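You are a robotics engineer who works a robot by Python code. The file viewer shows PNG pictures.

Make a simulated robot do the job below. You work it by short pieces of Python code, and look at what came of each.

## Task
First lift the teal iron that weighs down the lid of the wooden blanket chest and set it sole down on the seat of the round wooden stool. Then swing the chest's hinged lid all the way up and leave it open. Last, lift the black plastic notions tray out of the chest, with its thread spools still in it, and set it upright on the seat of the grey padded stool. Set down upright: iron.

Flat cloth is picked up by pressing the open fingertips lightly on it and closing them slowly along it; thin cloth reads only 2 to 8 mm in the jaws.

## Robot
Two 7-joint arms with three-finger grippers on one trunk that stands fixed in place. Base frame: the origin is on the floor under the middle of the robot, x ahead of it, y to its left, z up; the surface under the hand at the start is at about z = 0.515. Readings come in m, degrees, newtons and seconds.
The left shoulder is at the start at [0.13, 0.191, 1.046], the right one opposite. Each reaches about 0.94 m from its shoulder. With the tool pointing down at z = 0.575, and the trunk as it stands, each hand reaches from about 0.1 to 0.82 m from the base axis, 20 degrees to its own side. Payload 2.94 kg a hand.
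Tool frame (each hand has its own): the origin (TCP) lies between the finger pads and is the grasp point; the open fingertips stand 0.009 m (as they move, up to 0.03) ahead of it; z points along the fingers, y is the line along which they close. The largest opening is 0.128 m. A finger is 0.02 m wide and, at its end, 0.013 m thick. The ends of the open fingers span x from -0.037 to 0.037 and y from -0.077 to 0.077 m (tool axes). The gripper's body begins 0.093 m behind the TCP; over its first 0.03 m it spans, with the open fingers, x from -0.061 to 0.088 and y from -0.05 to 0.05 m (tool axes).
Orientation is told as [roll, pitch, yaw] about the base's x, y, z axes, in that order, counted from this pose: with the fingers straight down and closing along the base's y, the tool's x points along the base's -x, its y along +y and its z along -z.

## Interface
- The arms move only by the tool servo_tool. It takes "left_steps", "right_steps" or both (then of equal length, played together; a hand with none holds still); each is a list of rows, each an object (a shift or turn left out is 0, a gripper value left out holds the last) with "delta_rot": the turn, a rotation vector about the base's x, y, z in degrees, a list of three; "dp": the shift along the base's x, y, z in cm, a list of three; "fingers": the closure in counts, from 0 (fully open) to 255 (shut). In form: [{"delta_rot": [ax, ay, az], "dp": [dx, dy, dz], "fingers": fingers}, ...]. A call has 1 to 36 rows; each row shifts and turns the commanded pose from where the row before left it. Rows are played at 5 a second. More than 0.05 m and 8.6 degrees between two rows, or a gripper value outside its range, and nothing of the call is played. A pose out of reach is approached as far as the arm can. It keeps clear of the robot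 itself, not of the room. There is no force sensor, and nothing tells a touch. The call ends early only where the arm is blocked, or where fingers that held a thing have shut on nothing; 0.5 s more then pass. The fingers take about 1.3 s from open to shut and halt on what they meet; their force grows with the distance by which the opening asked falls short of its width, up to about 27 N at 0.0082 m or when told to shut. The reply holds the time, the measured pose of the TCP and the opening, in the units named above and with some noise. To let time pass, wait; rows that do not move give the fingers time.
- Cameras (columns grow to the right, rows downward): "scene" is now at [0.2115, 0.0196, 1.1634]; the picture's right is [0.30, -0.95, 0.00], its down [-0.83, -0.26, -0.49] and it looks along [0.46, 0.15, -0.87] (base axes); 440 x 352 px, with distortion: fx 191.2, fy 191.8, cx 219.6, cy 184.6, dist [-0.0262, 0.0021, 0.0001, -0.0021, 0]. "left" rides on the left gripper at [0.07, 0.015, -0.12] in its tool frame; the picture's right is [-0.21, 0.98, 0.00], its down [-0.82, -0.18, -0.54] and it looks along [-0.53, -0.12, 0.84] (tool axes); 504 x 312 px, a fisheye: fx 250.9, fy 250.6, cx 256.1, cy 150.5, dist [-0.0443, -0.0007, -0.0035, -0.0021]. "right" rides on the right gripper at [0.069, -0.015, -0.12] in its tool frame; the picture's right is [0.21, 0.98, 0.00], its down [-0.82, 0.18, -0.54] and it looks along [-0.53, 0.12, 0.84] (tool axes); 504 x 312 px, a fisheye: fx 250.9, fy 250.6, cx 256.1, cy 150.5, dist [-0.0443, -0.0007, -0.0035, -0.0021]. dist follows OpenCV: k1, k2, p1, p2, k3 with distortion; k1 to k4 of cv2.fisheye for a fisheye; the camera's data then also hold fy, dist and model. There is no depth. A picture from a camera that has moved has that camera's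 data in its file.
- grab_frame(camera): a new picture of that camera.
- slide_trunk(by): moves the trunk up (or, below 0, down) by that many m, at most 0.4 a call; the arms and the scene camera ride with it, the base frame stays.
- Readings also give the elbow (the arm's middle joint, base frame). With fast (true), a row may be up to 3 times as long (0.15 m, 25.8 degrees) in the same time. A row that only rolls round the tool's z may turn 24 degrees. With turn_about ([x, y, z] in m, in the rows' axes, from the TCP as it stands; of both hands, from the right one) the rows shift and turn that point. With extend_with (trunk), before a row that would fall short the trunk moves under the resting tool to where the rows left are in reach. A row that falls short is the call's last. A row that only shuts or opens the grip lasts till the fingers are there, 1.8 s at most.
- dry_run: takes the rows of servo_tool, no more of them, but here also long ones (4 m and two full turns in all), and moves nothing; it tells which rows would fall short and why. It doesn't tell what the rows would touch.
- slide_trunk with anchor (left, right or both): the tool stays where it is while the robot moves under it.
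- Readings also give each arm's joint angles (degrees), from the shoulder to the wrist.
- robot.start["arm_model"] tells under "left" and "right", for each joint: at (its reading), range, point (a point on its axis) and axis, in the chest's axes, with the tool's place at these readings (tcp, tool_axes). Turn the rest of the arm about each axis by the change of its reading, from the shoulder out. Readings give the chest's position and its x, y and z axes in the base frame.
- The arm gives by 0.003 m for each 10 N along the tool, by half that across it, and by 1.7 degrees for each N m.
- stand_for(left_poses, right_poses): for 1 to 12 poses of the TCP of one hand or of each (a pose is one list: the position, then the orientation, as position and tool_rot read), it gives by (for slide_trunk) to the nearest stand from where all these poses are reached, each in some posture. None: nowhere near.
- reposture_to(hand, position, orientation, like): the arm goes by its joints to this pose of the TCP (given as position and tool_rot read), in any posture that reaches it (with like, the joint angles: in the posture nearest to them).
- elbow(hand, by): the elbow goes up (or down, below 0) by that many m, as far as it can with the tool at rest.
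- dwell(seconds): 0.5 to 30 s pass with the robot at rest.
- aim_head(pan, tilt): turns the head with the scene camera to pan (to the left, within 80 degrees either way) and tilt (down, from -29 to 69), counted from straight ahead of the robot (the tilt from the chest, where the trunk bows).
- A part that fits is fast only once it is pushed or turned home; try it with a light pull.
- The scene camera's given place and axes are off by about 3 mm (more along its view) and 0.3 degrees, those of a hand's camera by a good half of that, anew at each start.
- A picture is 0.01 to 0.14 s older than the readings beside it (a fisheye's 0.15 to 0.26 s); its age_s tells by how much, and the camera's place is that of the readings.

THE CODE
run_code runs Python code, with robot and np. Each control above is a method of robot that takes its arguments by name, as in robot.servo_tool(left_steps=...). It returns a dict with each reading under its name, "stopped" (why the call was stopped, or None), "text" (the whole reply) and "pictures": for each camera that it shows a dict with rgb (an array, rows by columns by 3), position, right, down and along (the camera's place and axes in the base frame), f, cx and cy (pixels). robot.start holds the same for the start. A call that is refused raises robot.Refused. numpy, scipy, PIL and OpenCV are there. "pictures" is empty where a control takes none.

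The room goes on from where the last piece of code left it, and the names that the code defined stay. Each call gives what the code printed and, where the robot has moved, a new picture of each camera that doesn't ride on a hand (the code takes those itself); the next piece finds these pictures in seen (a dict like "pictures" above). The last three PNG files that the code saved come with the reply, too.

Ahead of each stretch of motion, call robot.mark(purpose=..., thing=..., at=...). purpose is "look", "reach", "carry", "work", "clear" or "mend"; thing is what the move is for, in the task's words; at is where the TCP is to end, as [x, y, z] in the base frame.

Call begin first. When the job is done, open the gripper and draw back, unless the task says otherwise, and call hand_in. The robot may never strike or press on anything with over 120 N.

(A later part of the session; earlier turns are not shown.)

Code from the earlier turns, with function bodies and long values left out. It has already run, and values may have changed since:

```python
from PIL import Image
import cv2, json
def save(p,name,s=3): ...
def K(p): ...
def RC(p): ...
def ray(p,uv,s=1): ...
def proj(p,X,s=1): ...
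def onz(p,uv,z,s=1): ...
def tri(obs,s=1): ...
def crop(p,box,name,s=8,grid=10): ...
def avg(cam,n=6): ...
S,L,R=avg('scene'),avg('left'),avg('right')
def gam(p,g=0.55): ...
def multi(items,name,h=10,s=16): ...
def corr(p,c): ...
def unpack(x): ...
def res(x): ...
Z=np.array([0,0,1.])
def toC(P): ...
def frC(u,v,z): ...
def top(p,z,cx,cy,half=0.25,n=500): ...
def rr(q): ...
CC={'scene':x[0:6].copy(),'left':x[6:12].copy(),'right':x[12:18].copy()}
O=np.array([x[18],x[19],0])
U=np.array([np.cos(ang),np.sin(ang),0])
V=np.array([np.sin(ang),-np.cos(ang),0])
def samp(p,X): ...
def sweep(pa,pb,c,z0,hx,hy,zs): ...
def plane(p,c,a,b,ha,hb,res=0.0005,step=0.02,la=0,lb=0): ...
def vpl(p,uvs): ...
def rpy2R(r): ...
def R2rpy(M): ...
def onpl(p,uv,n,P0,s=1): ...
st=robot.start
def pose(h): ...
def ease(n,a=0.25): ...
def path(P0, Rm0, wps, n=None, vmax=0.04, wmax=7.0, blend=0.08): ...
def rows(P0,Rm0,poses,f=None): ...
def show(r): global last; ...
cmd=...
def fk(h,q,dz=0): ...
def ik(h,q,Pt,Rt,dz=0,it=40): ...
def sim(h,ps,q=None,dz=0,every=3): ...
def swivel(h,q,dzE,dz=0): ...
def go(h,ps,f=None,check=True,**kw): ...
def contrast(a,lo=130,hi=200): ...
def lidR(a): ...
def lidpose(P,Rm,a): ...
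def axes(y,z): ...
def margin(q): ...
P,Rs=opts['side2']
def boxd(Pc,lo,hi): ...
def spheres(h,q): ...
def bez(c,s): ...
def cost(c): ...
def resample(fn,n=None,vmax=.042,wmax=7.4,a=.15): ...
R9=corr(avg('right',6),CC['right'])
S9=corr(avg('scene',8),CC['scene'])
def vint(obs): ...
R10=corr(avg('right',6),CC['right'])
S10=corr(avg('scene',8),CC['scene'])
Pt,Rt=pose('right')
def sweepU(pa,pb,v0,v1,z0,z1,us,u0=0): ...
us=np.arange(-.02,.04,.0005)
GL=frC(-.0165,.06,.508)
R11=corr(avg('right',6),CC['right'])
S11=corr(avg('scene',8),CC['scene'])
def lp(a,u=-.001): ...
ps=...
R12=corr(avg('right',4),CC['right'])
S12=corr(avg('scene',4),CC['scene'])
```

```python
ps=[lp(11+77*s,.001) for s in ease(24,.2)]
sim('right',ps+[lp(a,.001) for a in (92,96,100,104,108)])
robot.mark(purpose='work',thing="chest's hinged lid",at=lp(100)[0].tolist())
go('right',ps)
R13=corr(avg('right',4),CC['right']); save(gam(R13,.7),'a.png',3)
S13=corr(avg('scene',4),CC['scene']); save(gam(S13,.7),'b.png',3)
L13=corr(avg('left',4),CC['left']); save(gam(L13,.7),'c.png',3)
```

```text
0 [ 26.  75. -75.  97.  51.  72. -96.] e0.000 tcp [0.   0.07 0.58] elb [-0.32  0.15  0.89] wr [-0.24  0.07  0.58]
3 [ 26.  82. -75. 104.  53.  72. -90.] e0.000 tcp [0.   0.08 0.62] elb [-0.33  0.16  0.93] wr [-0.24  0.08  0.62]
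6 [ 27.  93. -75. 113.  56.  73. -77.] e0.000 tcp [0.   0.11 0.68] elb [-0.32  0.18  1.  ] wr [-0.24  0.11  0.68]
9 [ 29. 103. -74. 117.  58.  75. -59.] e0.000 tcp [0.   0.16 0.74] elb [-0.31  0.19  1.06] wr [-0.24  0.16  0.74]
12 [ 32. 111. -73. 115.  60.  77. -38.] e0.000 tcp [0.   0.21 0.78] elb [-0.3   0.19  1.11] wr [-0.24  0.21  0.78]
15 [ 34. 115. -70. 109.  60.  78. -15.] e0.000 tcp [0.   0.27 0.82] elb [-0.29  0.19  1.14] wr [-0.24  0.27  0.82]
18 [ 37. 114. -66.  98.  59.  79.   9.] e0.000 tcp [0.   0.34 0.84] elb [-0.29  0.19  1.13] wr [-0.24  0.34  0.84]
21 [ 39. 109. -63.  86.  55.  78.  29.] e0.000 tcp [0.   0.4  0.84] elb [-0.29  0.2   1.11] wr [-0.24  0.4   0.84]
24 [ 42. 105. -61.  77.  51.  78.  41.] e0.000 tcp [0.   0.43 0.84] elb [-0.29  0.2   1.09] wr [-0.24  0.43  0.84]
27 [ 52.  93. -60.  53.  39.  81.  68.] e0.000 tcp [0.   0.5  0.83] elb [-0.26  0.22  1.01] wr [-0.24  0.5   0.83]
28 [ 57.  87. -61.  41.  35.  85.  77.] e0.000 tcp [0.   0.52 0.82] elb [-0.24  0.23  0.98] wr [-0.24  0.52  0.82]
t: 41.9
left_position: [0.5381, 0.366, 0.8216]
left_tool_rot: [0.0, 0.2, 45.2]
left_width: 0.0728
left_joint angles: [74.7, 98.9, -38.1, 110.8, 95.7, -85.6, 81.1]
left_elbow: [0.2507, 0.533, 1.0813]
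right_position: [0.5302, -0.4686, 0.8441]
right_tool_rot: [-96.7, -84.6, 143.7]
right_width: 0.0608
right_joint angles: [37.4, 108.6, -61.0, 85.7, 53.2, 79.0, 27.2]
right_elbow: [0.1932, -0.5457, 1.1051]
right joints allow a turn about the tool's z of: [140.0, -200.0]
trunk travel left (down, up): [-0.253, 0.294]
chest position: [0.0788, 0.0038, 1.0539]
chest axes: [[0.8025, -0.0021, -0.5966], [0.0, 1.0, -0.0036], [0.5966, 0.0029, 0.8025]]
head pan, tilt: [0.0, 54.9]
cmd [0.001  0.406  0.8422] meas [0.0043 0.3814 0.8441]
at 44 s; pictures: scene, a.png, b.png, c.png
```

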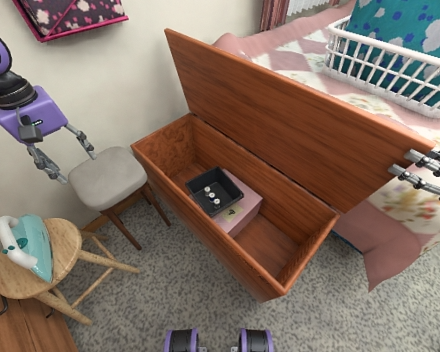

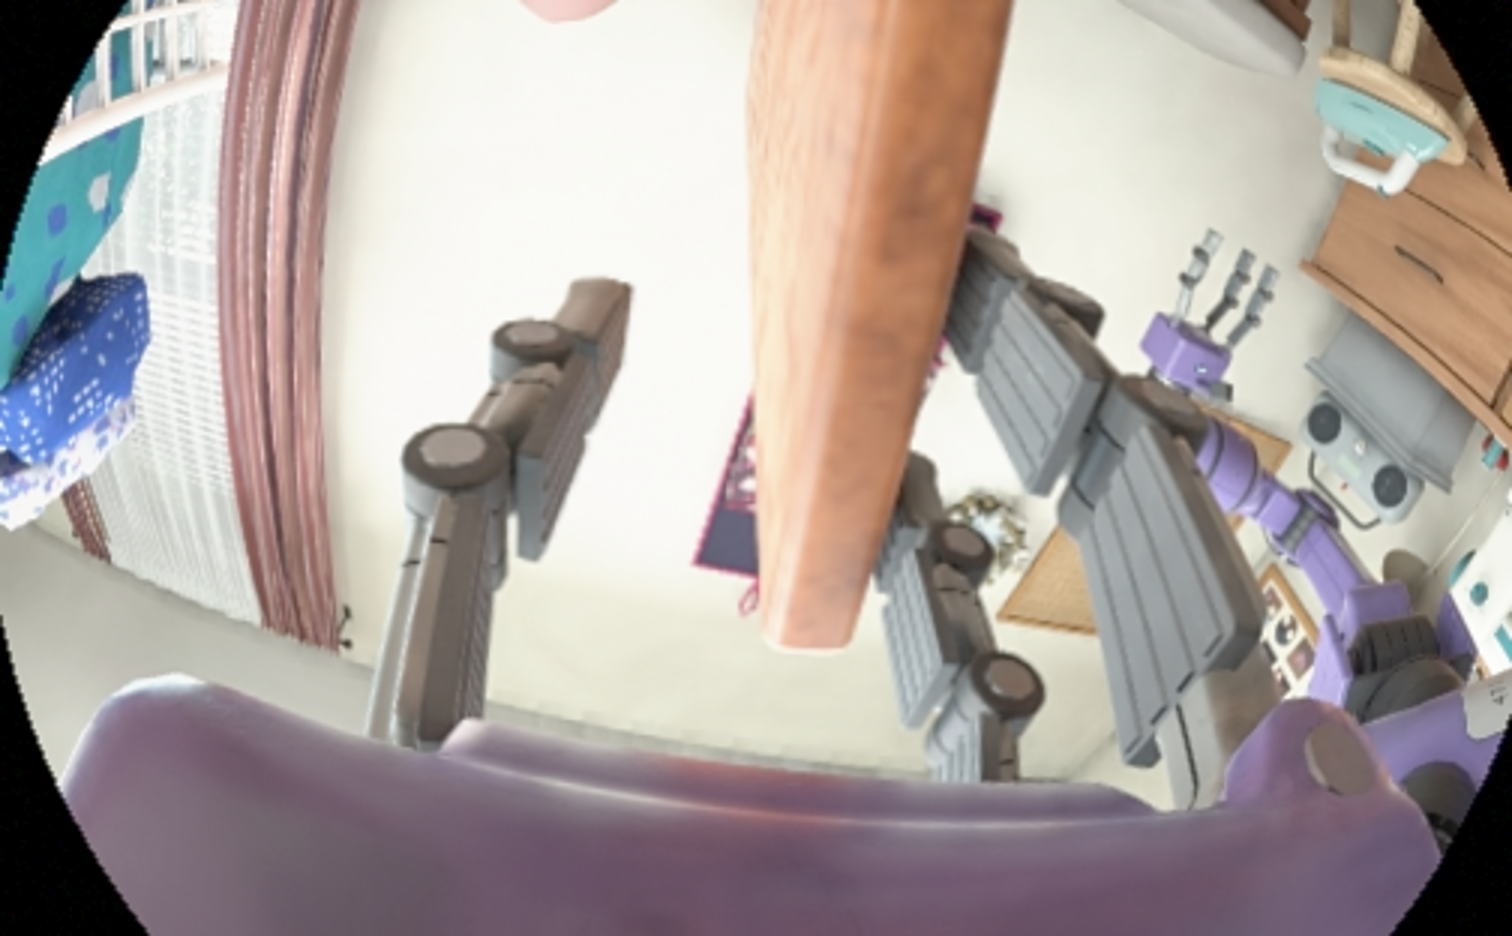

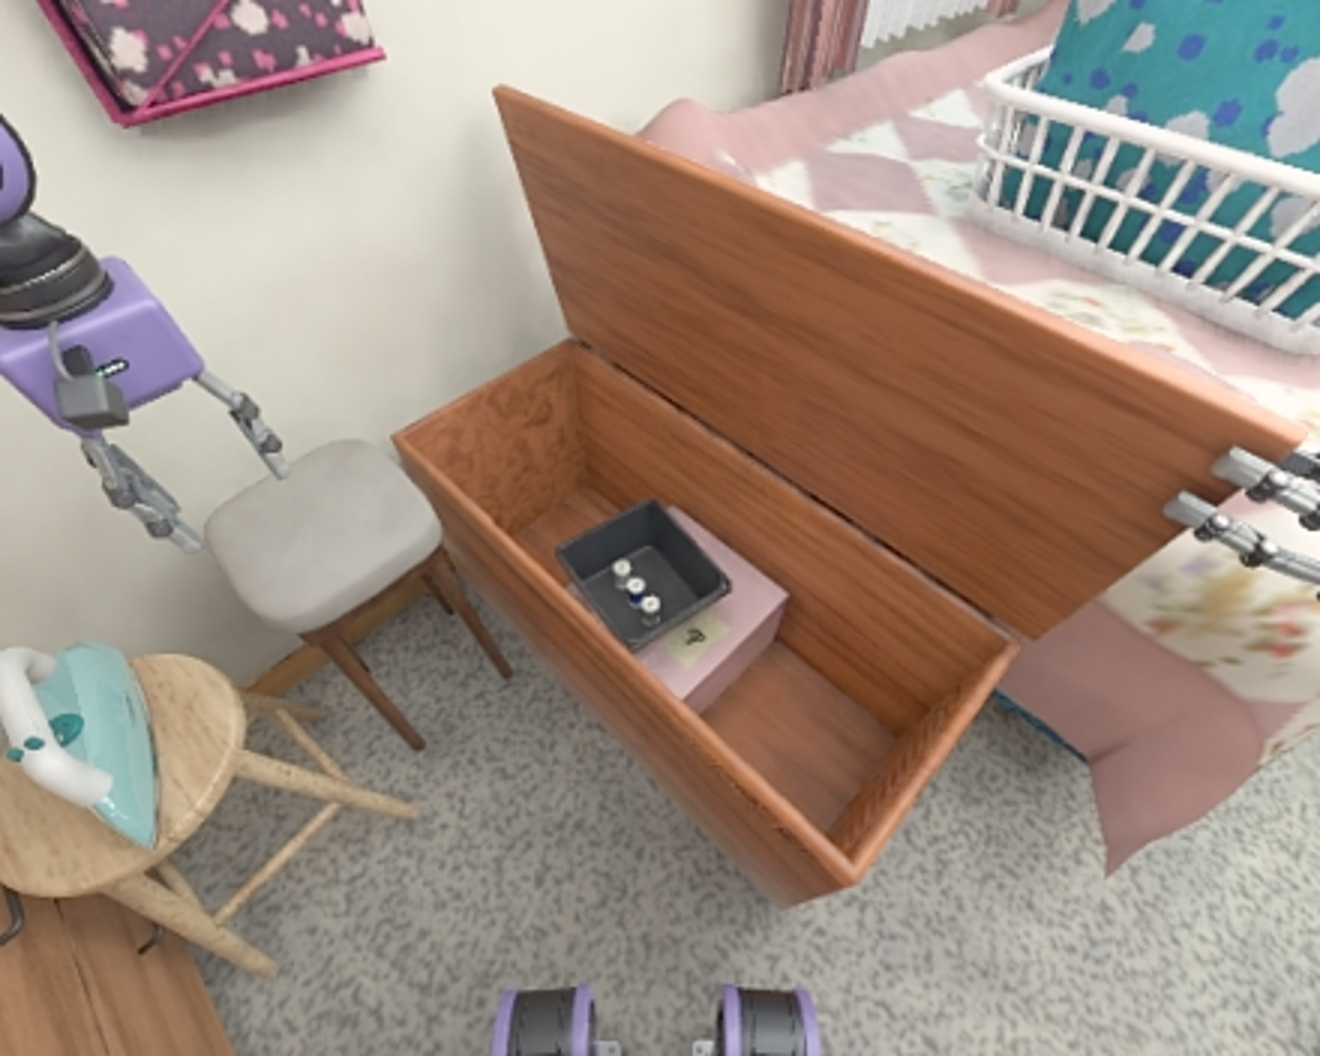

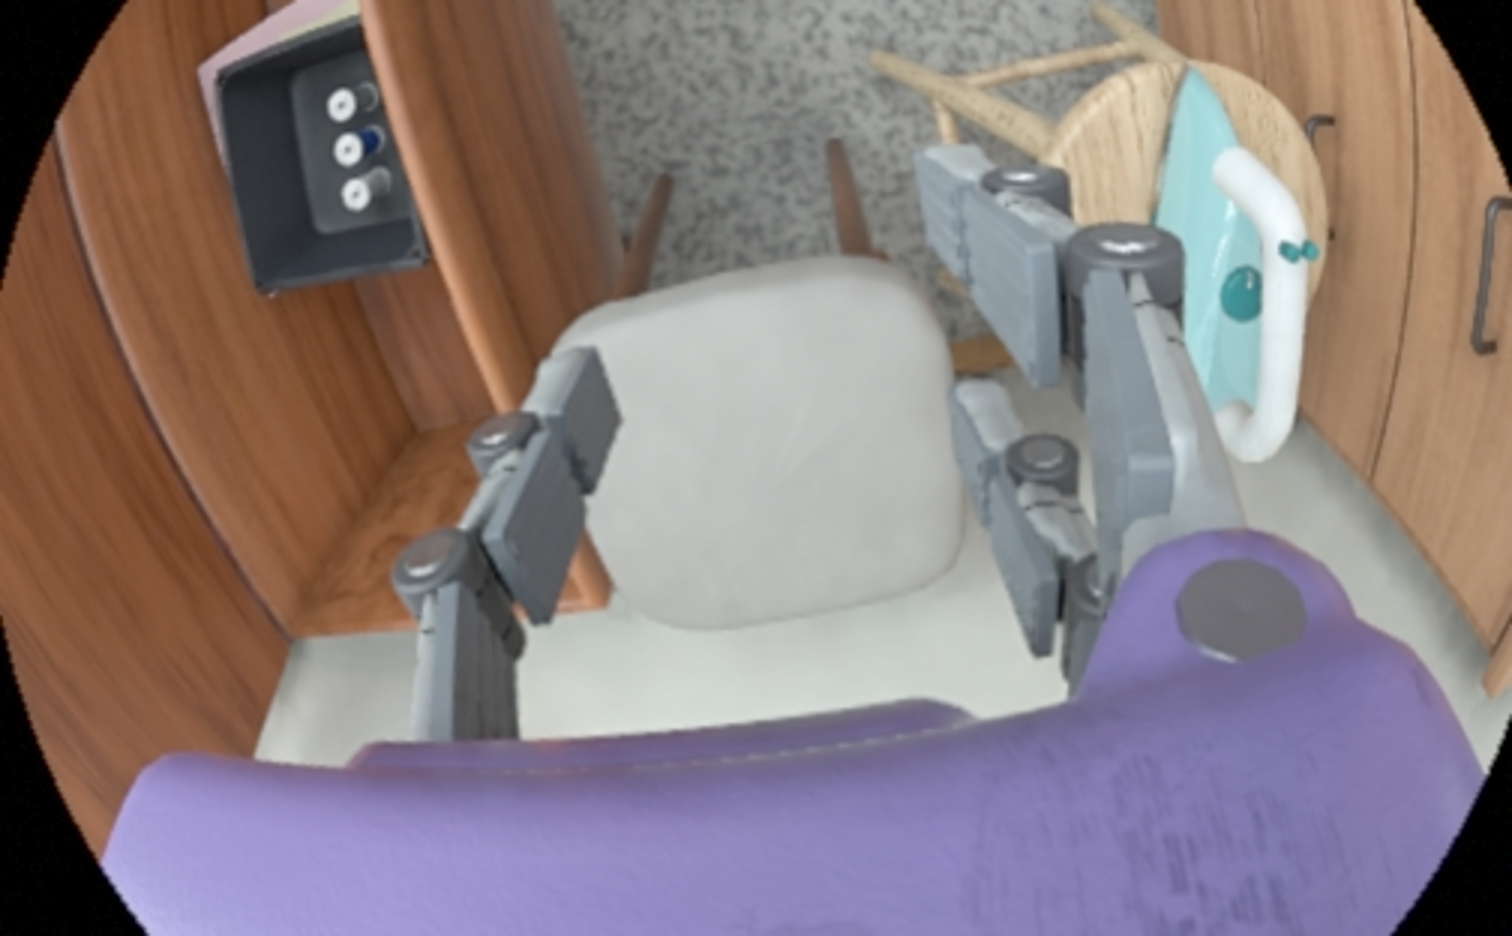

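```python
for nm,uv,u in [('top far under',(493,90),.956),('top far outer',(503,84),.956),('bot far',(570,336),.956),('bot near',(1034,641),-.001),('top near',(1290,452),-.001)]:
    print(nm,toC(onpl(S13,uv,U,frC(u,0,0),3)))
for nm,uv in [('FR',(850,889)),('BR',(1022,648)),('FL',(391,437)),('BL',(570,338))]: print(nm,toC(onz(S13,uv,.493,3)))
print(toC(onz(S13,(784,908),.096,3)),toC(onz(S12,(260,303),.096)))
crop(gam(S13,.7),(290,175,380,250),'a.png',12,5)
crop(gam(S13,.7),(140,15,230,130),'b.png',9,5)
r=robot.grab_frame(camera='scene'); print(r['text'])
```

```text
top far under [0.956 0.347 0.897]
top far outer [0.956  0.3646 0.9003]
bot far [0.956  0.4182 0.4797]
bot near [-0.001   0.4266  0.4808]
top near [-0.001   0.3504  0.8872]
FR [0.0128 0.0059 0.493 ]
BR [0.0081 0.3947 0.493 ]
FL [0.9341 0.013  0.493 ]
BL [0.9348 0.4026 0.493 ]
[0.012  0.0142 0.096 ] [0.0144 0.0086 0.096 ]
taken
at 46 s; pictures: a.png, b.png
```

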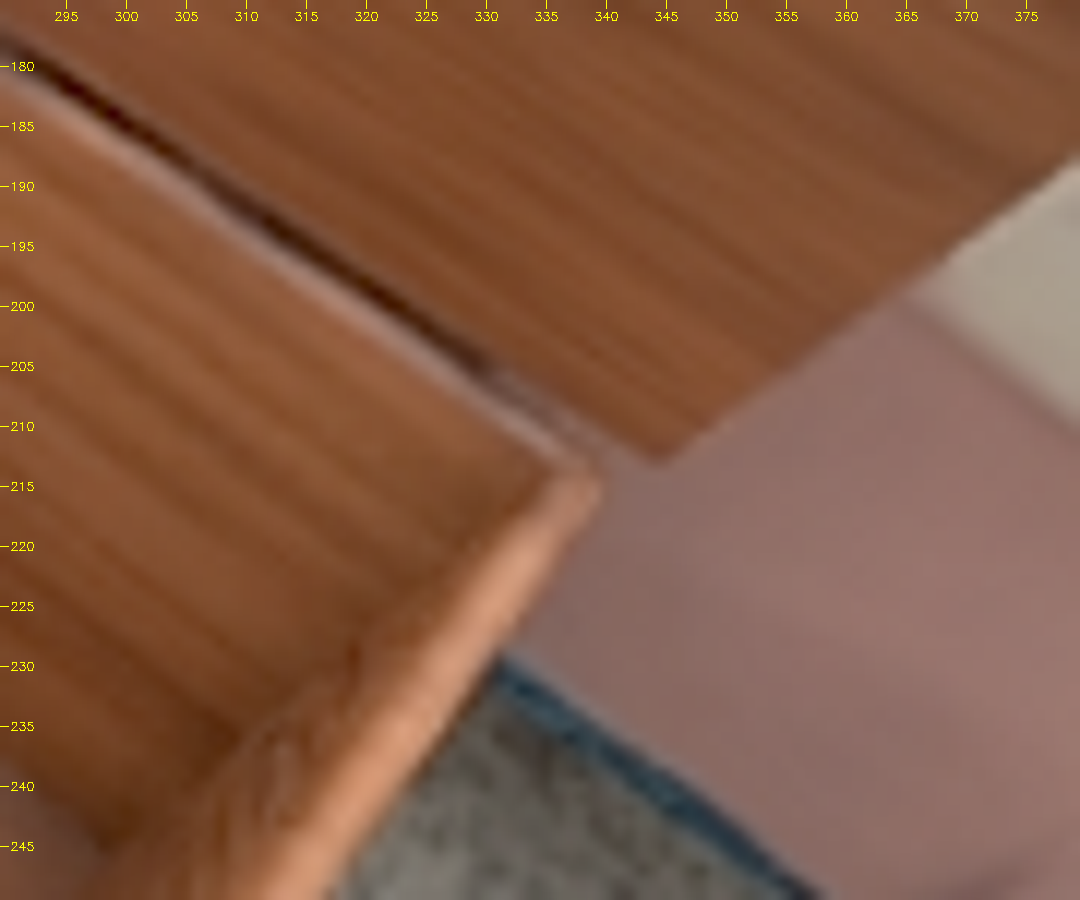

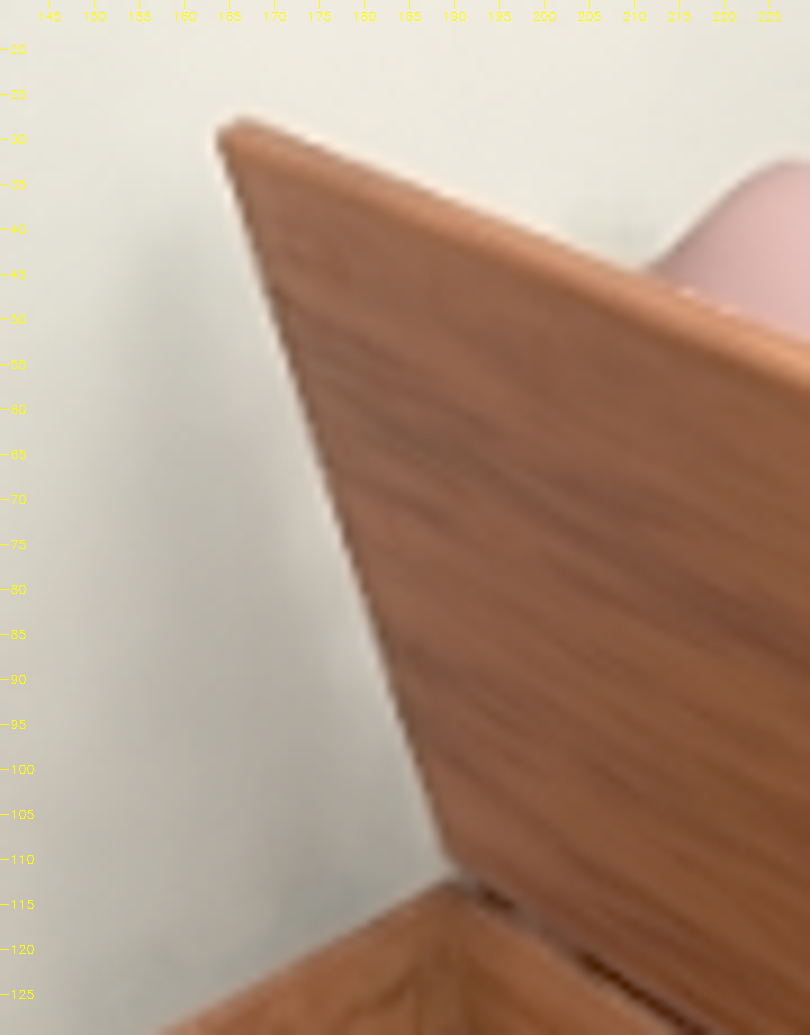

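```python
robot.mark(purpose='clear',thing="chest's hinged lid",at=lp(81.3,.001)[0].tolist())
go('right',[lp(a,.001) for a in (86.5,84.5,83,82,81.3)],[180,165,150,140,140],check=False)
R14=corr(avg('right',4),CC['right']); save(gam(R14,.7),'a.png',2)
S14=corr(avg('scene',8),CC['scene']); crop(gam(S14,.6),(170,150,280,250),'b.png',11,5)
L14=corr(avg('left',8),CC['left']); crop(gam(L14,.6),(55,0,165,110),'c.png',11,5)
```

```text
t: 47.1
left_position: [0.5395, 0.3626, 0.8219]
left_tool_rot: [0.1, 0.2, 45.2]
left_width: 0.0728
left_joint angles: [74.7, 98.9, -38.1, 110.8, 95.8, -85.6, 81.1]
left_elbow: [0.2507, 0.533, 1.0813]
right_position: [0.5179, -0.461, 0.8411]
right_tool_rot: [-92.8, -81.4, 137.5]
right_width: 0.0576
right_joint angles: [35.3, 111.8, -62.5, 92.4, 57.9, 78.4, 17.8]
right_elbow: [0.1933, -0.5418, 1.1249]
right joints allow a turn about the tool's z of: [150.0, -190.0]
trunk travel left (down, up): [-0.253, 0.294]
chest position: [0.082, -0.0004, 1.0533]
chest axes: [[0.8003, 0.0001, -0.5996], [0.0, 1.0, 0.0002], [0.5996, -0.0002, 0.8003]]
head pan, tilt: [0.0, 54.9]
cmd [0.001  0.3657 0.84  ] meas [0.001  0.3674 0.8411]
at 47 s; pictures: scene, a.png, b.png, c.png
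```

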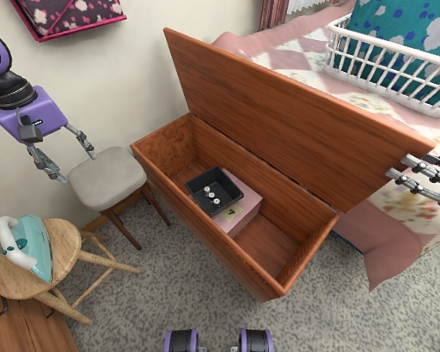

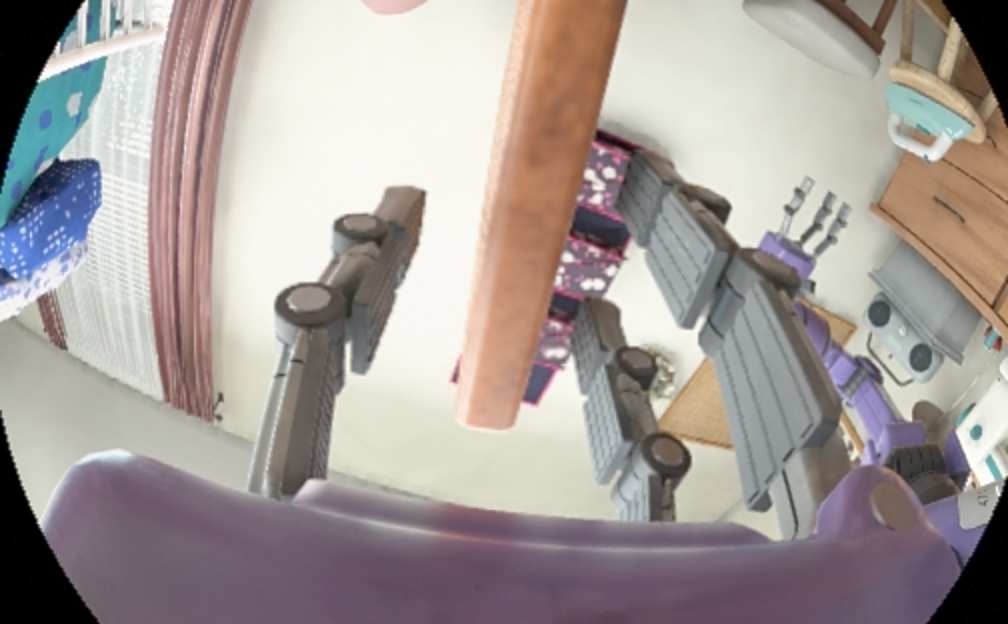

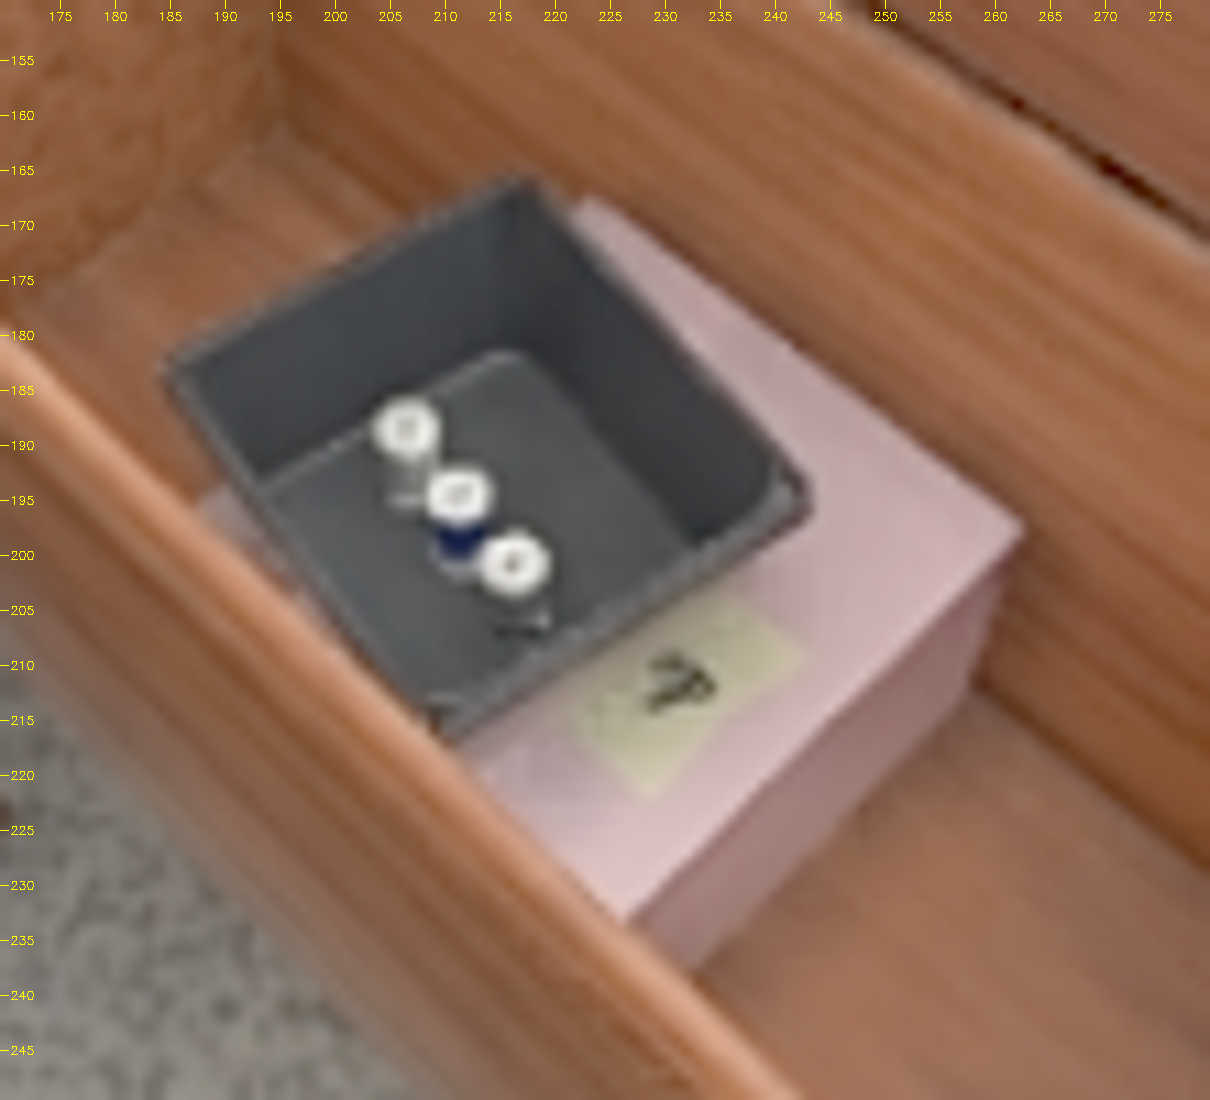

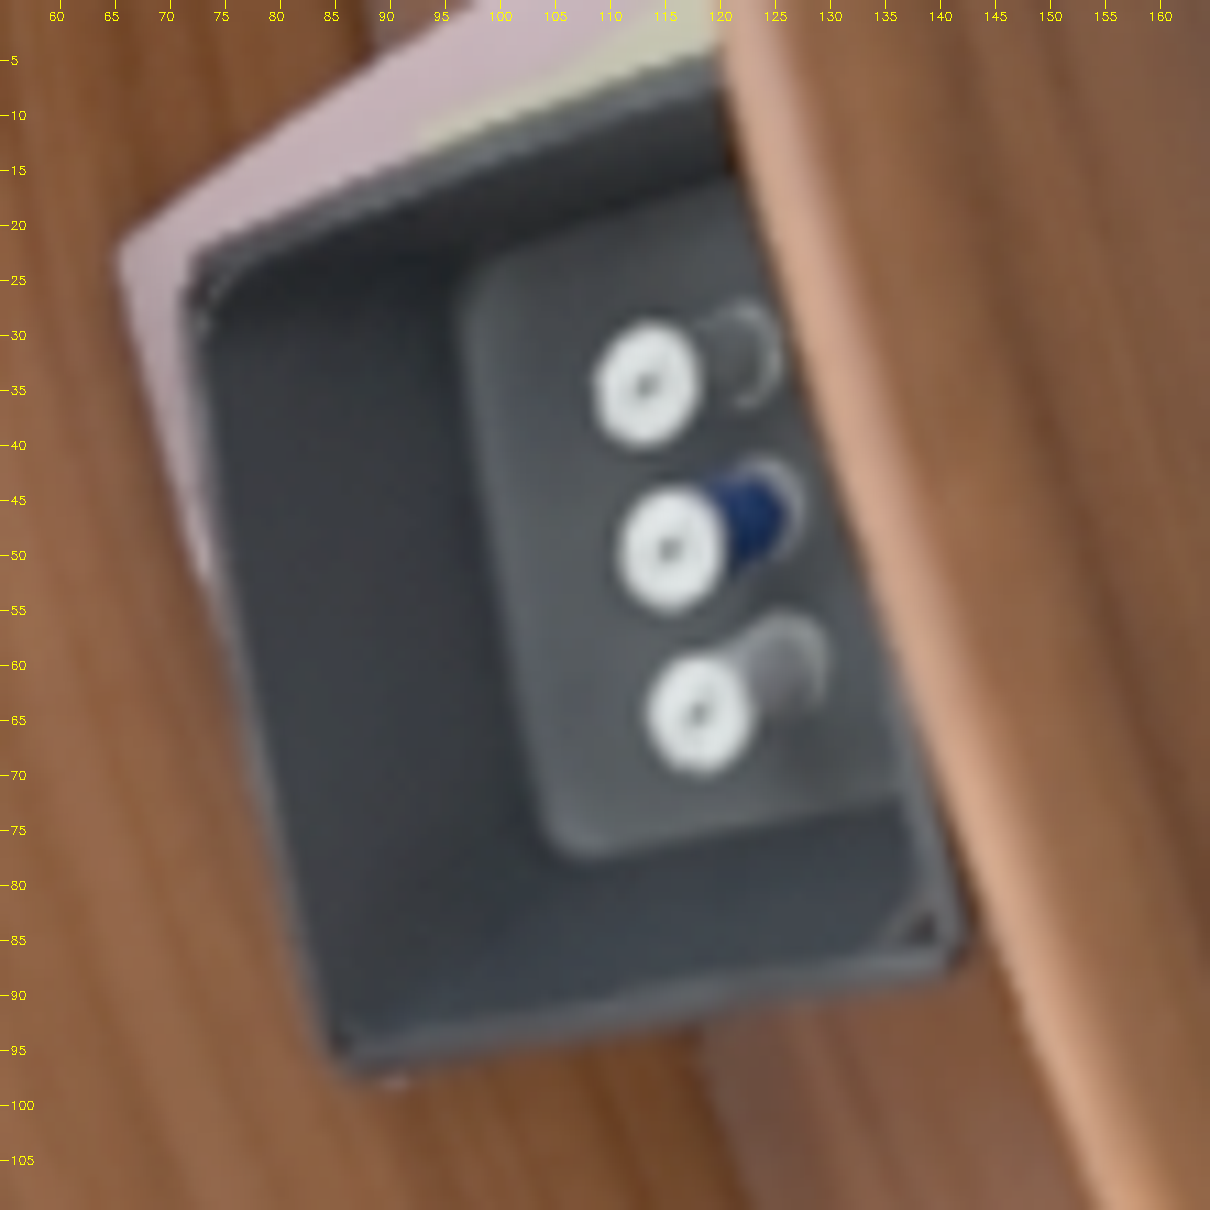

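```python
for nm,a,b in [('sp1',(206.5,188.5),(118,64.4)),('sp2',(211.3,194.5),(115.5,49.4)),('sp3',(216.2,200.7),(113.4,34.5)),
 ('far-front',(183.6,182.5),(143.2,88.3)),('far-back',(217.2,164.5),(84.2,98.8)),('near-back',(245,195.6),(70.3,23)),('box nb',(262.7,197.6),(64.8,21.8)),('floor fb',(216.5,180.2),(104.3,78.5)),('sp1 base',(206.8,193.2),(125.3,60))]:
    t=tri([(S14,a),(L14,b)]); print(nm,toC(t[0]),t[1])
print('top far under',toC(onpl(S14,(163.3,29.5),U,frC(.956,0,0))))
crop(gam(R12,.45),(300,0,400,70),'b.png',11,5)
Image.fromarray(np.hstack([plane(gam(p,.6),frC(.47,.18,.39),V,U,.17,.17,la=.18,lb=.47,res=.0005,step=.05) for p in (S14,L14)])).save('a.png')
```

```text
sp1 [0.5564 0.1782 0.333 ] [0.0018, 0.0018]
sp2 [0.5127 0.1712 0.3315] [0.0018, 0.0018]
sp3 [0.4693 0.164  0.3304] [0.0018, 0.0018]
far-front [0.6392 0.101  0.3802] [0.0011, 0.0011]
far-back [0.6029 0.3029 0.3839] [0.002, 0.002]
near-back [0.3725 0.2658 0.3772] [0.0036, 0.0036]
box nb [0.3272 0.3767 0.2777] [0.002, 0.002]
floor fb [0.5818 0.2756 0.2874] [0.0017, 0.0017]
sp1 base [0.5549 0.1759 0.2909] [0.0015, 0.0015]
top far under [0.956  0.3484 0.8948]
at 47 s; pictures: b.png, a.png
```

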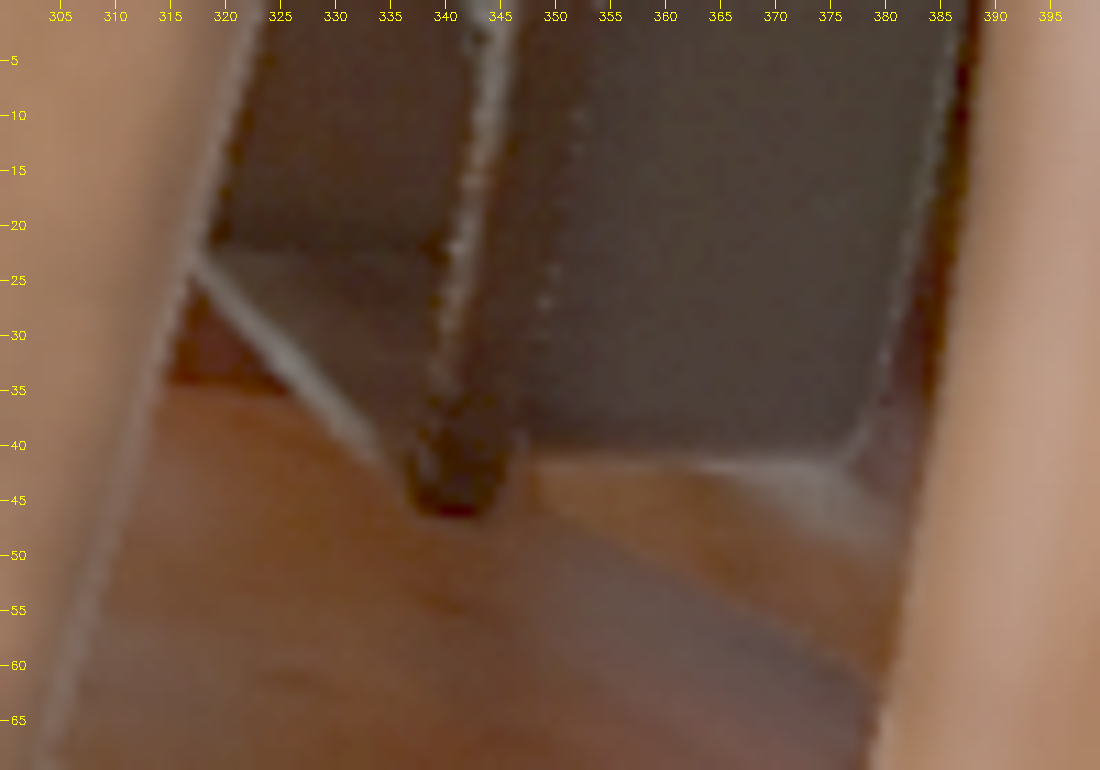

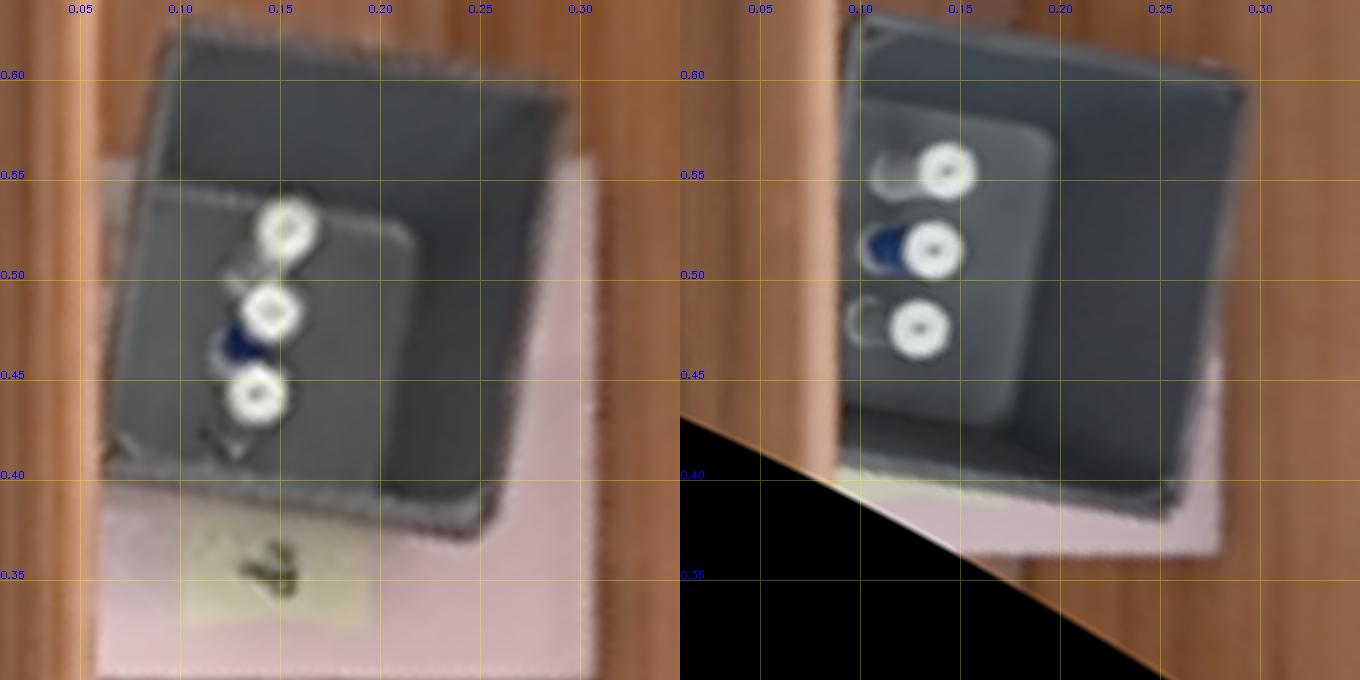

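```python
Rt=rpy2R(st['left_tool_rot']); Pt=np.array(st['left_position'])
for uv in [(1176,205),(1178,325),(1303,283),(1283,402)]: print(uv,Rt.T@(onpl(L,uv,Rt[:,1],Pt+Rt[:,1]*.064,3)-Pt))
th=np.radians(9.7); Ta=U*np.cos(th)+V*np.sin(th); Tb=-U*np.sin(th)+V*np.cos(th); TC=frC(.506,.183,0)
lean=np.radians(8); zt=-Z*np.cos(lean)+Ta*np.sin(lean); yt=Ta*np.cos(lean)+Z*np.sin(lean); Rg=axes(yt,zt); print(R2rpy(Rg))
GT=TC-Ta*.110+Z*.374; print(GT,toC(GT))
print(robot.stand_for(left_poses=[[*GT,*R2rpy(Rg)]])['text'])
PRE=GT-zt*.10+Z*.12
psL=path(*cmd['left'],[(PRE+Z*.08-V*.05,Rg),(PRE,Rg)]); q=sim('left',psL)
PT=frC(.805,-.155,0)-Ta*.11+Z*(.374-.28+.553)
for dz in (-.1,):
    sim('left',path(PRE+Z*dz,Rg,[(GT,Rg),(GT+Z*.32,Rg),(PT+Z*.05,Rg),(PT,Rg)],blend=.001),q,dz)
RP=frC(-.10,.30,.83); Rr=lp(75)[1]
psR=path(*cmd['right'],[(cmd['right'][0]-U*.07,cmd['right'][1]),(RP,Rr)],n=10,blend=.025); sim('right',psR); psR+=[psR[-1]]*(len(psL)-10)
print(robot.dry_run(left_steps=rows(*cmd['left'],psL),right_steps=rows(*cmd['right'],psR))['text'])
```

```text
(1176, 205) [ 0.0391  0.064  -0.0317]
(1178, 325) [ 0.0215  0.064  -0.0323]
(1303, 283) [ 0.0394  0.064  -0.0611]
(1283, 402) [ 0.0246  0.064  -0.0598]
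[  8.       0.     -54.6654]
[ 0.6546 -0.037   0.374 ] [0.3976 0.1645 0.374 ]
by: -0.2
0 [ 75.  99. -38. 111.  95. -85.  81.] e0.000 tcp [ 0.6  -0.2   0.82] elb [ 0.52 -0.52  1.08] wr [ 0.6  -0.2   1.06]
3 [ 77.  92. -39. 113.  90. -89.  77.] e0.000 tcp [ 0.58 -0.17  0.8 ] elb [ 0.53 -0.5   1.05] wr [ 0.57 -0.16  1.04]
6 [ 83.  79. -44. 114.  82. -94.  68.] e0.000 tcp [ 0.53 -0.1   0.77] elb [ 0.54 -0.43  1.  ] wr [ 0.52 -0.1   1.01]
9 [ 88.  67. -51. 112.  74. -97.  56.] e0.000 tcp [ 0.49 -0.04  0.74] elb [ 0.54 -0.36  0.96] wr [ 0.47 -0.03  0.98]
12 [ 93.  56. -58. 107.  68. -96.  42.] e0.000 tcp [0.44 0.02 0.71] elb [ 0.53 -0.29  0.94] wr [0.42 0.03 0.95]
15 [ 97.  45. -64.  99.  64. -94.  26.] e0.000 tcp [0.4  0.09 0.68] elb [ 0.5  -0.23  0.93] wr [0.37 0.08 0.92]
18 [ 98.  34. -69.  83.  59. -87.  15.] e0.000 tcp [0.38 0.14 0.62] elb [ 0.46 -0.18  0.9 ] wr [0.35 0.14 0.86]
21 [ 97.  31. -70.  76.  58. -83.  13.] e0.000 tcp [0.38 0.16 0.59] elb [ 0.44 -0.16  0.89] wr [0.35 0.16 0.83]
0 [ 97.  30. -70.  75.  58. -83.  13.] e0.000 tcp [0.38 0.16 0.49] elb [ 0.44 -0.16  0.79] wr [0.35 0.16 0.73]
3 [ 95.  28. -71.  70.  56. -79.  10.] e0.000 tcp [0.39 0.16 0.45] elb [ 0.43 -0.16  0.77] wr [0.36 0.16 0.69]
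6 [ 93.  24. -73.  59.  55. -72.   6.] e0.000 tcp [0.4  0.16 0.39] elb [ 0.41 -0.15  0.75] wr [0.36 0.16 0.63]
9 [ 99.  32. -69.  76.  59. -84.  11.] e0.000 tcp [0.4  0.16 0.51] elb [ 0.45 -0.16  0.8 ] wr [0.36 0.16 0.75]
12 [106.  36. -64.  84.  66. -95.  14.] e0.000 tcp [0.4  0.16 0.63] elb [ 0.47 -0.16  0.85] wr [0.36 0.16 0.86]
15 [ 108.   45.  -60.   92.   71. -100.   13.] e0.000 tcp [0.43 0.13 0.69] elb [ 0.5  -0.2   0.89] wr [0.4  0.12 0.93]
18 [101.  61. -56. 101.  74. -98.   6.] e0.000 tcp [0.51 0.04 0.7 ] elb [ 0.54 -0.3   0.89] wr [0.48 0.03 0.93]
21 [ 94.  75. -52. 103.  78. -92.  -5.] e0.000 tcp [ 0.59 -0.05  0.7 ] elb [ 0.55 -0.39  0.92] wr [ 0.55 -0.05  0.93]
24 [ 87.  88. -50. 100.  83. -85. -19.] e0.000 tcp [ 0.66 -0.13  0.7 ] elb [ 0.54 -0.47  0.95] wr [ 0.63 -0.14  0.93]
27 [ 83.  91. -51.  96.  84. -78. -26.] e0.000 tcp [ 0.7  -0.17  0.67] elb [ 0.53 -0.49  0.95] wr [ 0.66 -0.18  0.9 ]
30 [ 81.  90. -52.  95.  83. -76. -26.] e0.000 tcp [ 0.7  -0.17  0.65] elb [ 0.53 -0.48  0.94] wr [ 0.66 -0.18  0.88]
0 [ 35. 112. -63.  92.  58.  79.  18.] e0.000 tcp [-0.    0.37  0.84] elb [-0.29  0.19  1.13] wr [-0.24  0.37  0.84]
3 [ 32. 113. -67.  88.  58.  87.  18.] e0.000 tcp [-0.05  0.37  0.84] elb [-0.29  0.19  1.13] wr [-0.29  0.37  0.84]
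6 [ 28. 115. -71.  92.  59.  93.   9.] e0.000 tcp [-0.09  0.33  0.83] elb [-0.29  0.19  1.14] wr [-0.32  0.33  0.83]
9 [ 26. 116. -74.  96.  59.  95.   0.] e0.000 tcp [-0.1   0.3   0.83] elb [-0.29  0.19  1.14] wr [-0.34  0.3   0.83]
every row is in reach
at 47 s; pictures: scene
```

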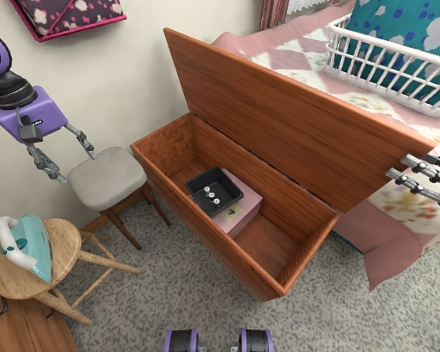

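```python
for dz in (0,.02,.04,.06,.1):
    print(dz,robot.stand_for(left_poses=[[*(GT+Z*dz),*R2rpy(Rg)]])['text'],robot.dry_run(left_steps=rows(*cmd['left'],psL+[(GT+Z*dz,Rg)]))['text'])
sim('left',[(GT+Z*d,Rg) for d in (.1,.06,.04,.02,0)],q,every=1)
crop(gam(S14,.8),(150,290,310,352),'a.png',8,10)
print(toC(tri([(S14,(256,330)),(R9,(243,215))])[0]),tri([(S14,(256,330)),(R9,(270,218))]))
```

```text
0 by: -0.2 every row is in reach
0.02 by: -0.2 every row is in reach
0.04 by: -0.2 every row is in reach
0.06 by: -0.2 every row is in reach
0.1 by: -0.1 every row is in reach
0 [ 92.  22. -73.  55.  54. -70.   4.] e0.000 tcp [0.4  0.16 0.47] elb [ 0.4  -0.15  0.84] wr [0.36 0.16 0.71]
1 [ 90.  17. -74.  44.  54. -64.   0.] e0.000 tcp [0.4  0.16 0.43] elb [ 0.37 -0.14  0.83] wr [0.36 0.16 0.67]
2 [ 90.  14. -74.  37.  55. -61.  -3.] e0.000 tcp [0.4  0.16 0.41] elb [ 0.35 -0.13  0.82] wr [0.36 0.16 0.65]
3 [ 90.   9. -73.  27.  56. -57.  -8.] e0.000 tcp [0.4  0.16 0.39] elb [ 0.32 -0.12  0.82] wr [0.36 0.16 0.63]
4 [ 91.  -1. -74.   6.  63. -50. -19.] e0.006 tcp [0.4  0.16 0.37] elb [ 0.27 -0.09  0.82] wr [0.36 0.15 0.61]
[ 0.0179 -0.1152  0.4826] (array([ 0.1884, -0.1134,  0.4474]), [0.0028, 0.0028])
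at 47 s; pictures: scene, a.png
```

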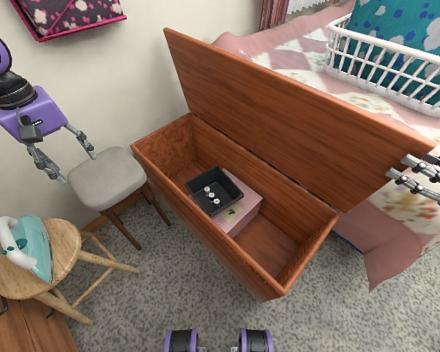

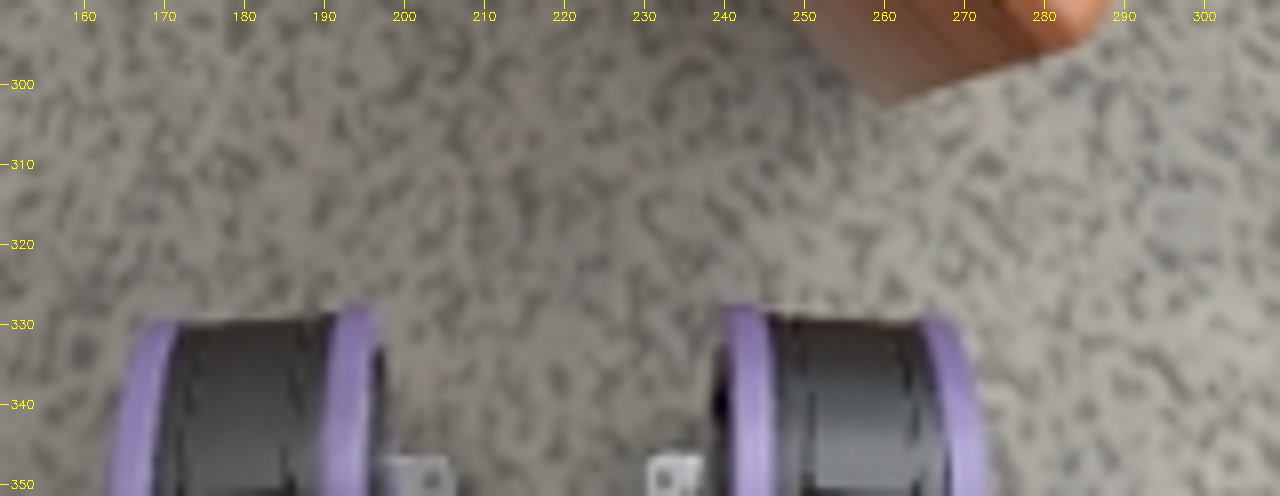

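```python
PRE=GT-zt*.08+Z*.10
psL=path(*cmd['left'],[(PRE+Z*.09-V*.05,Rg),(PRE,Rg)])
psR=path(*cmd['right'],[(cmd['right'][0]-U*.07,cmd['right'][1]),(RP,Rr)],n=10,blend=.025); psR+=[psR[-1]]*(len(psL)-10)
rl=rows(*cmd['left'],psL,np.linspace(110,150,len(psL))); rr_=rows(*cmd['right'],psR)
d=robot.dry_run(left_steps=rl,right_steps=rr_)['text']; print(d)
if 'every row' in d:
    robot.mark(purpose='reach',thing='black plastic notions tray',at=GT.tolist())
    r=robot.servo_tool(left_steps=rl,right_steps=rr_); show(r)
    for h,ps in (('left',psL),('right',psR)): cmd[h]=pose(h) if r['stopped'] else ps[-1]
L15=corr(avg('left',6),CC['left']); save(gam(L15,.6),'a.png',3)
S15=corr(avg('scene',6),CC['scene']); crop(gam(S15,.7),(140,15,230,130),'b.png',5,5)
```

```text
every row is in reach
t: 52.1
left_position: [0.6467, -0.0431, 0.5559]
left_tool_rot: [8.0, 0.1, -54.7]
left_width: 0.0517
left_joint angles: [95.4, 28.1, -71.3, 70.4, 56.1, -79.6, 10.8]
left_elbow: [0.4486, 0.2158, 0.8749]
right_position: [0.3984, -0.4842, 0.8304]
right_tool_rot: [-91.1, -75.2, 135.7]
right_width: 0.0576
right_joint angles: [25.3, 115.7, -73.3, 96.3, 59.2, 95.8, 0.2]
right_elbow: [0.1846, -0.5406, 1.1446]
left joints allow a turn about the tool's z of: [190.0, -210.0]
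right joints allow a turn about the tool's z of: [170.0, -170.0]
trunk travel left (down, up): [-0.253, 0.294]
chest position: [0.0817, -0.0007, 1.0525]
chest axes: [[0.8001, 0.0, -0.5999], [0.0, 1.0, 0.0001], [0.5999, 0.0, 0.8001]]
head pan, tilt: [0.0, 54.9]
at 52 s; pictures: scene, a.png, b.png
```

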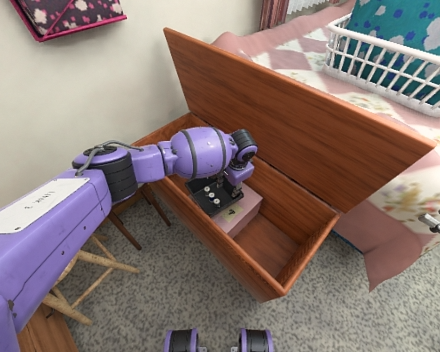

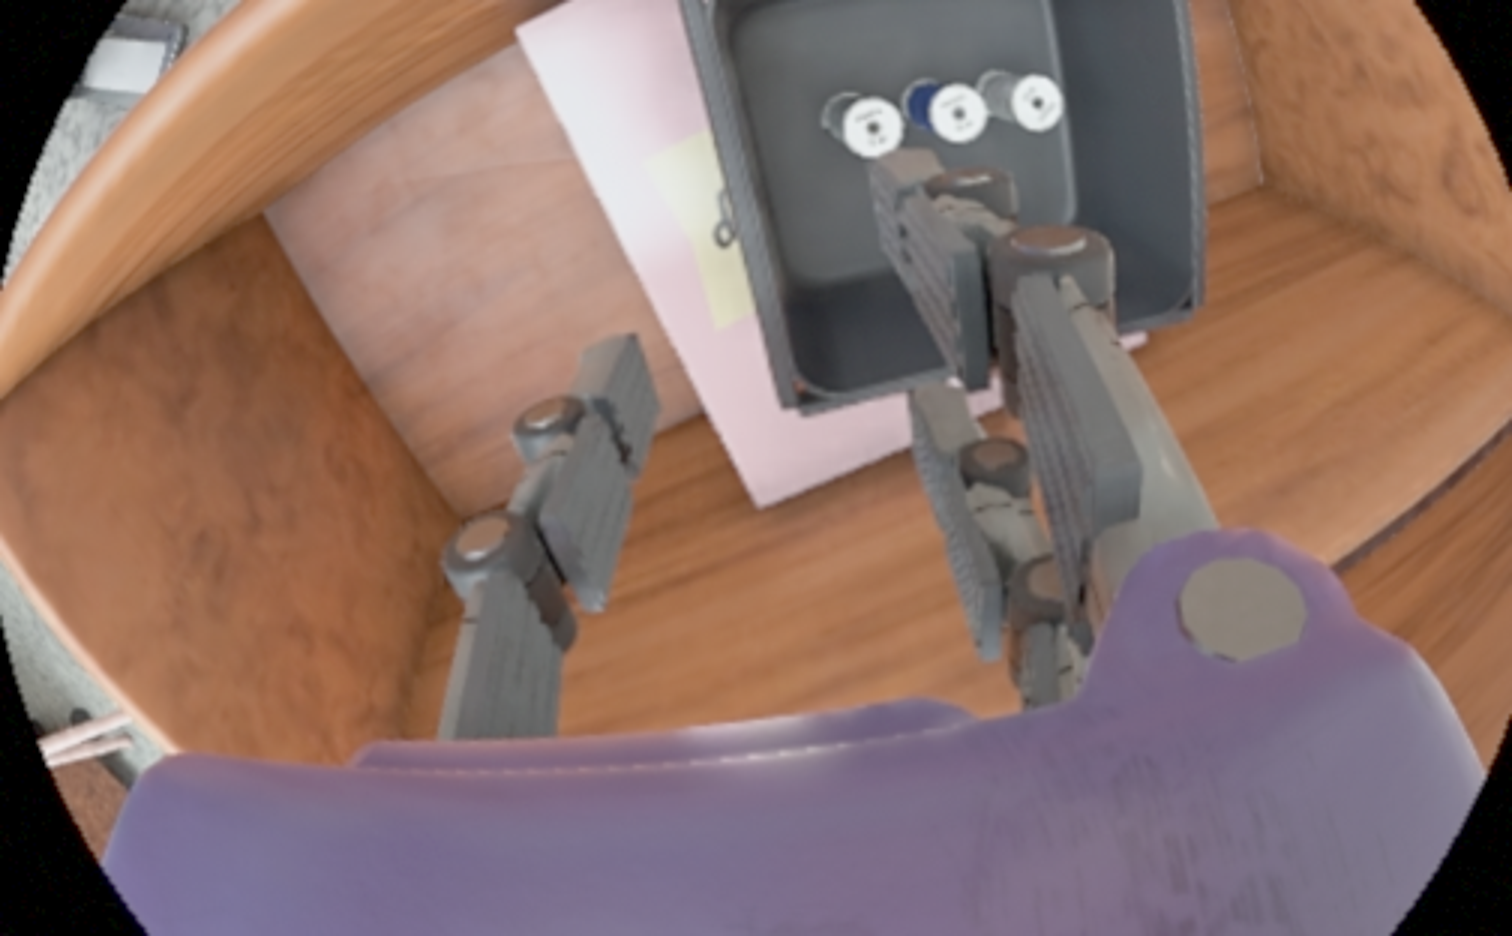

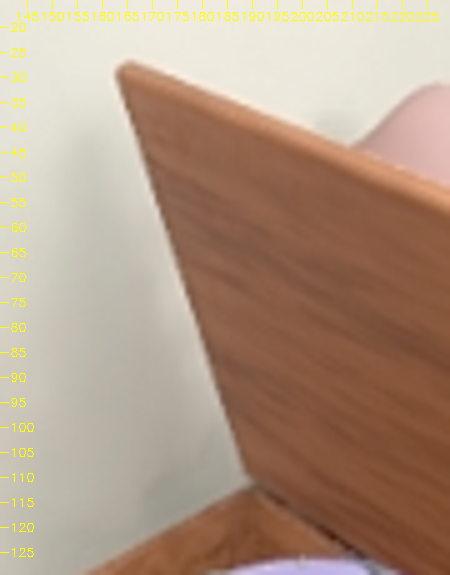

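```python
robot.mark(purpose='reach',thing='black plastic notions tray',at=GT.tolist())
show(robot.slide_trunk(by=-0.07))
for h in ('left','right'): cmd[h]=pose(h)
L16=corr(avg('left',8),CC['left']); save(gam(L16,.6),'a.png',3)
S16=corr(avg('scene',6),CC['scene'])
Image.fromarray(np.hstack([plane(gam(p,.6),TC+Z*.381,Tb,Ta,.125,.15,res=.0005,step=.02) for p in (L14,L15,L16)])).save('b.png')
```

```text
t: 53.5
left_position: [0.6457, -0.0431, 0.487]
left_tool_rot: [8.1, 0.2, -54.8]
left_width: 0.0517
left_joint angles: [86.2, 23.7, -49.8, 75.3, 37.4, -92.6, 3.2]
left_elbow: [0.424, 0.2102, 0.7337]
right_position: [0.3978, -0.4854, 0.7619]
right_tool_rot: [-90.4, -75.2, 135.1]
right_width: 0.0576
right_joint angles: [18.1, 117.8, -68.3, 97.3, 61.3, 100.5, -3.0]
right_elbow: [0.2192, -0.5302, 1.0777]
trunk travel left (down, up): [-0.183, 0.364]
chest position: [0.1011, -0.0007, 0.9817]
chest axes: [[0.7592, 0.0, -0.6508], [0.0, 1.0, 0.0], [0.6508, 0.0, 0.7592]]
head pan, tilt: [0.0, 54.9]
at 54 s; pictures: scene, a.png, b.png
```

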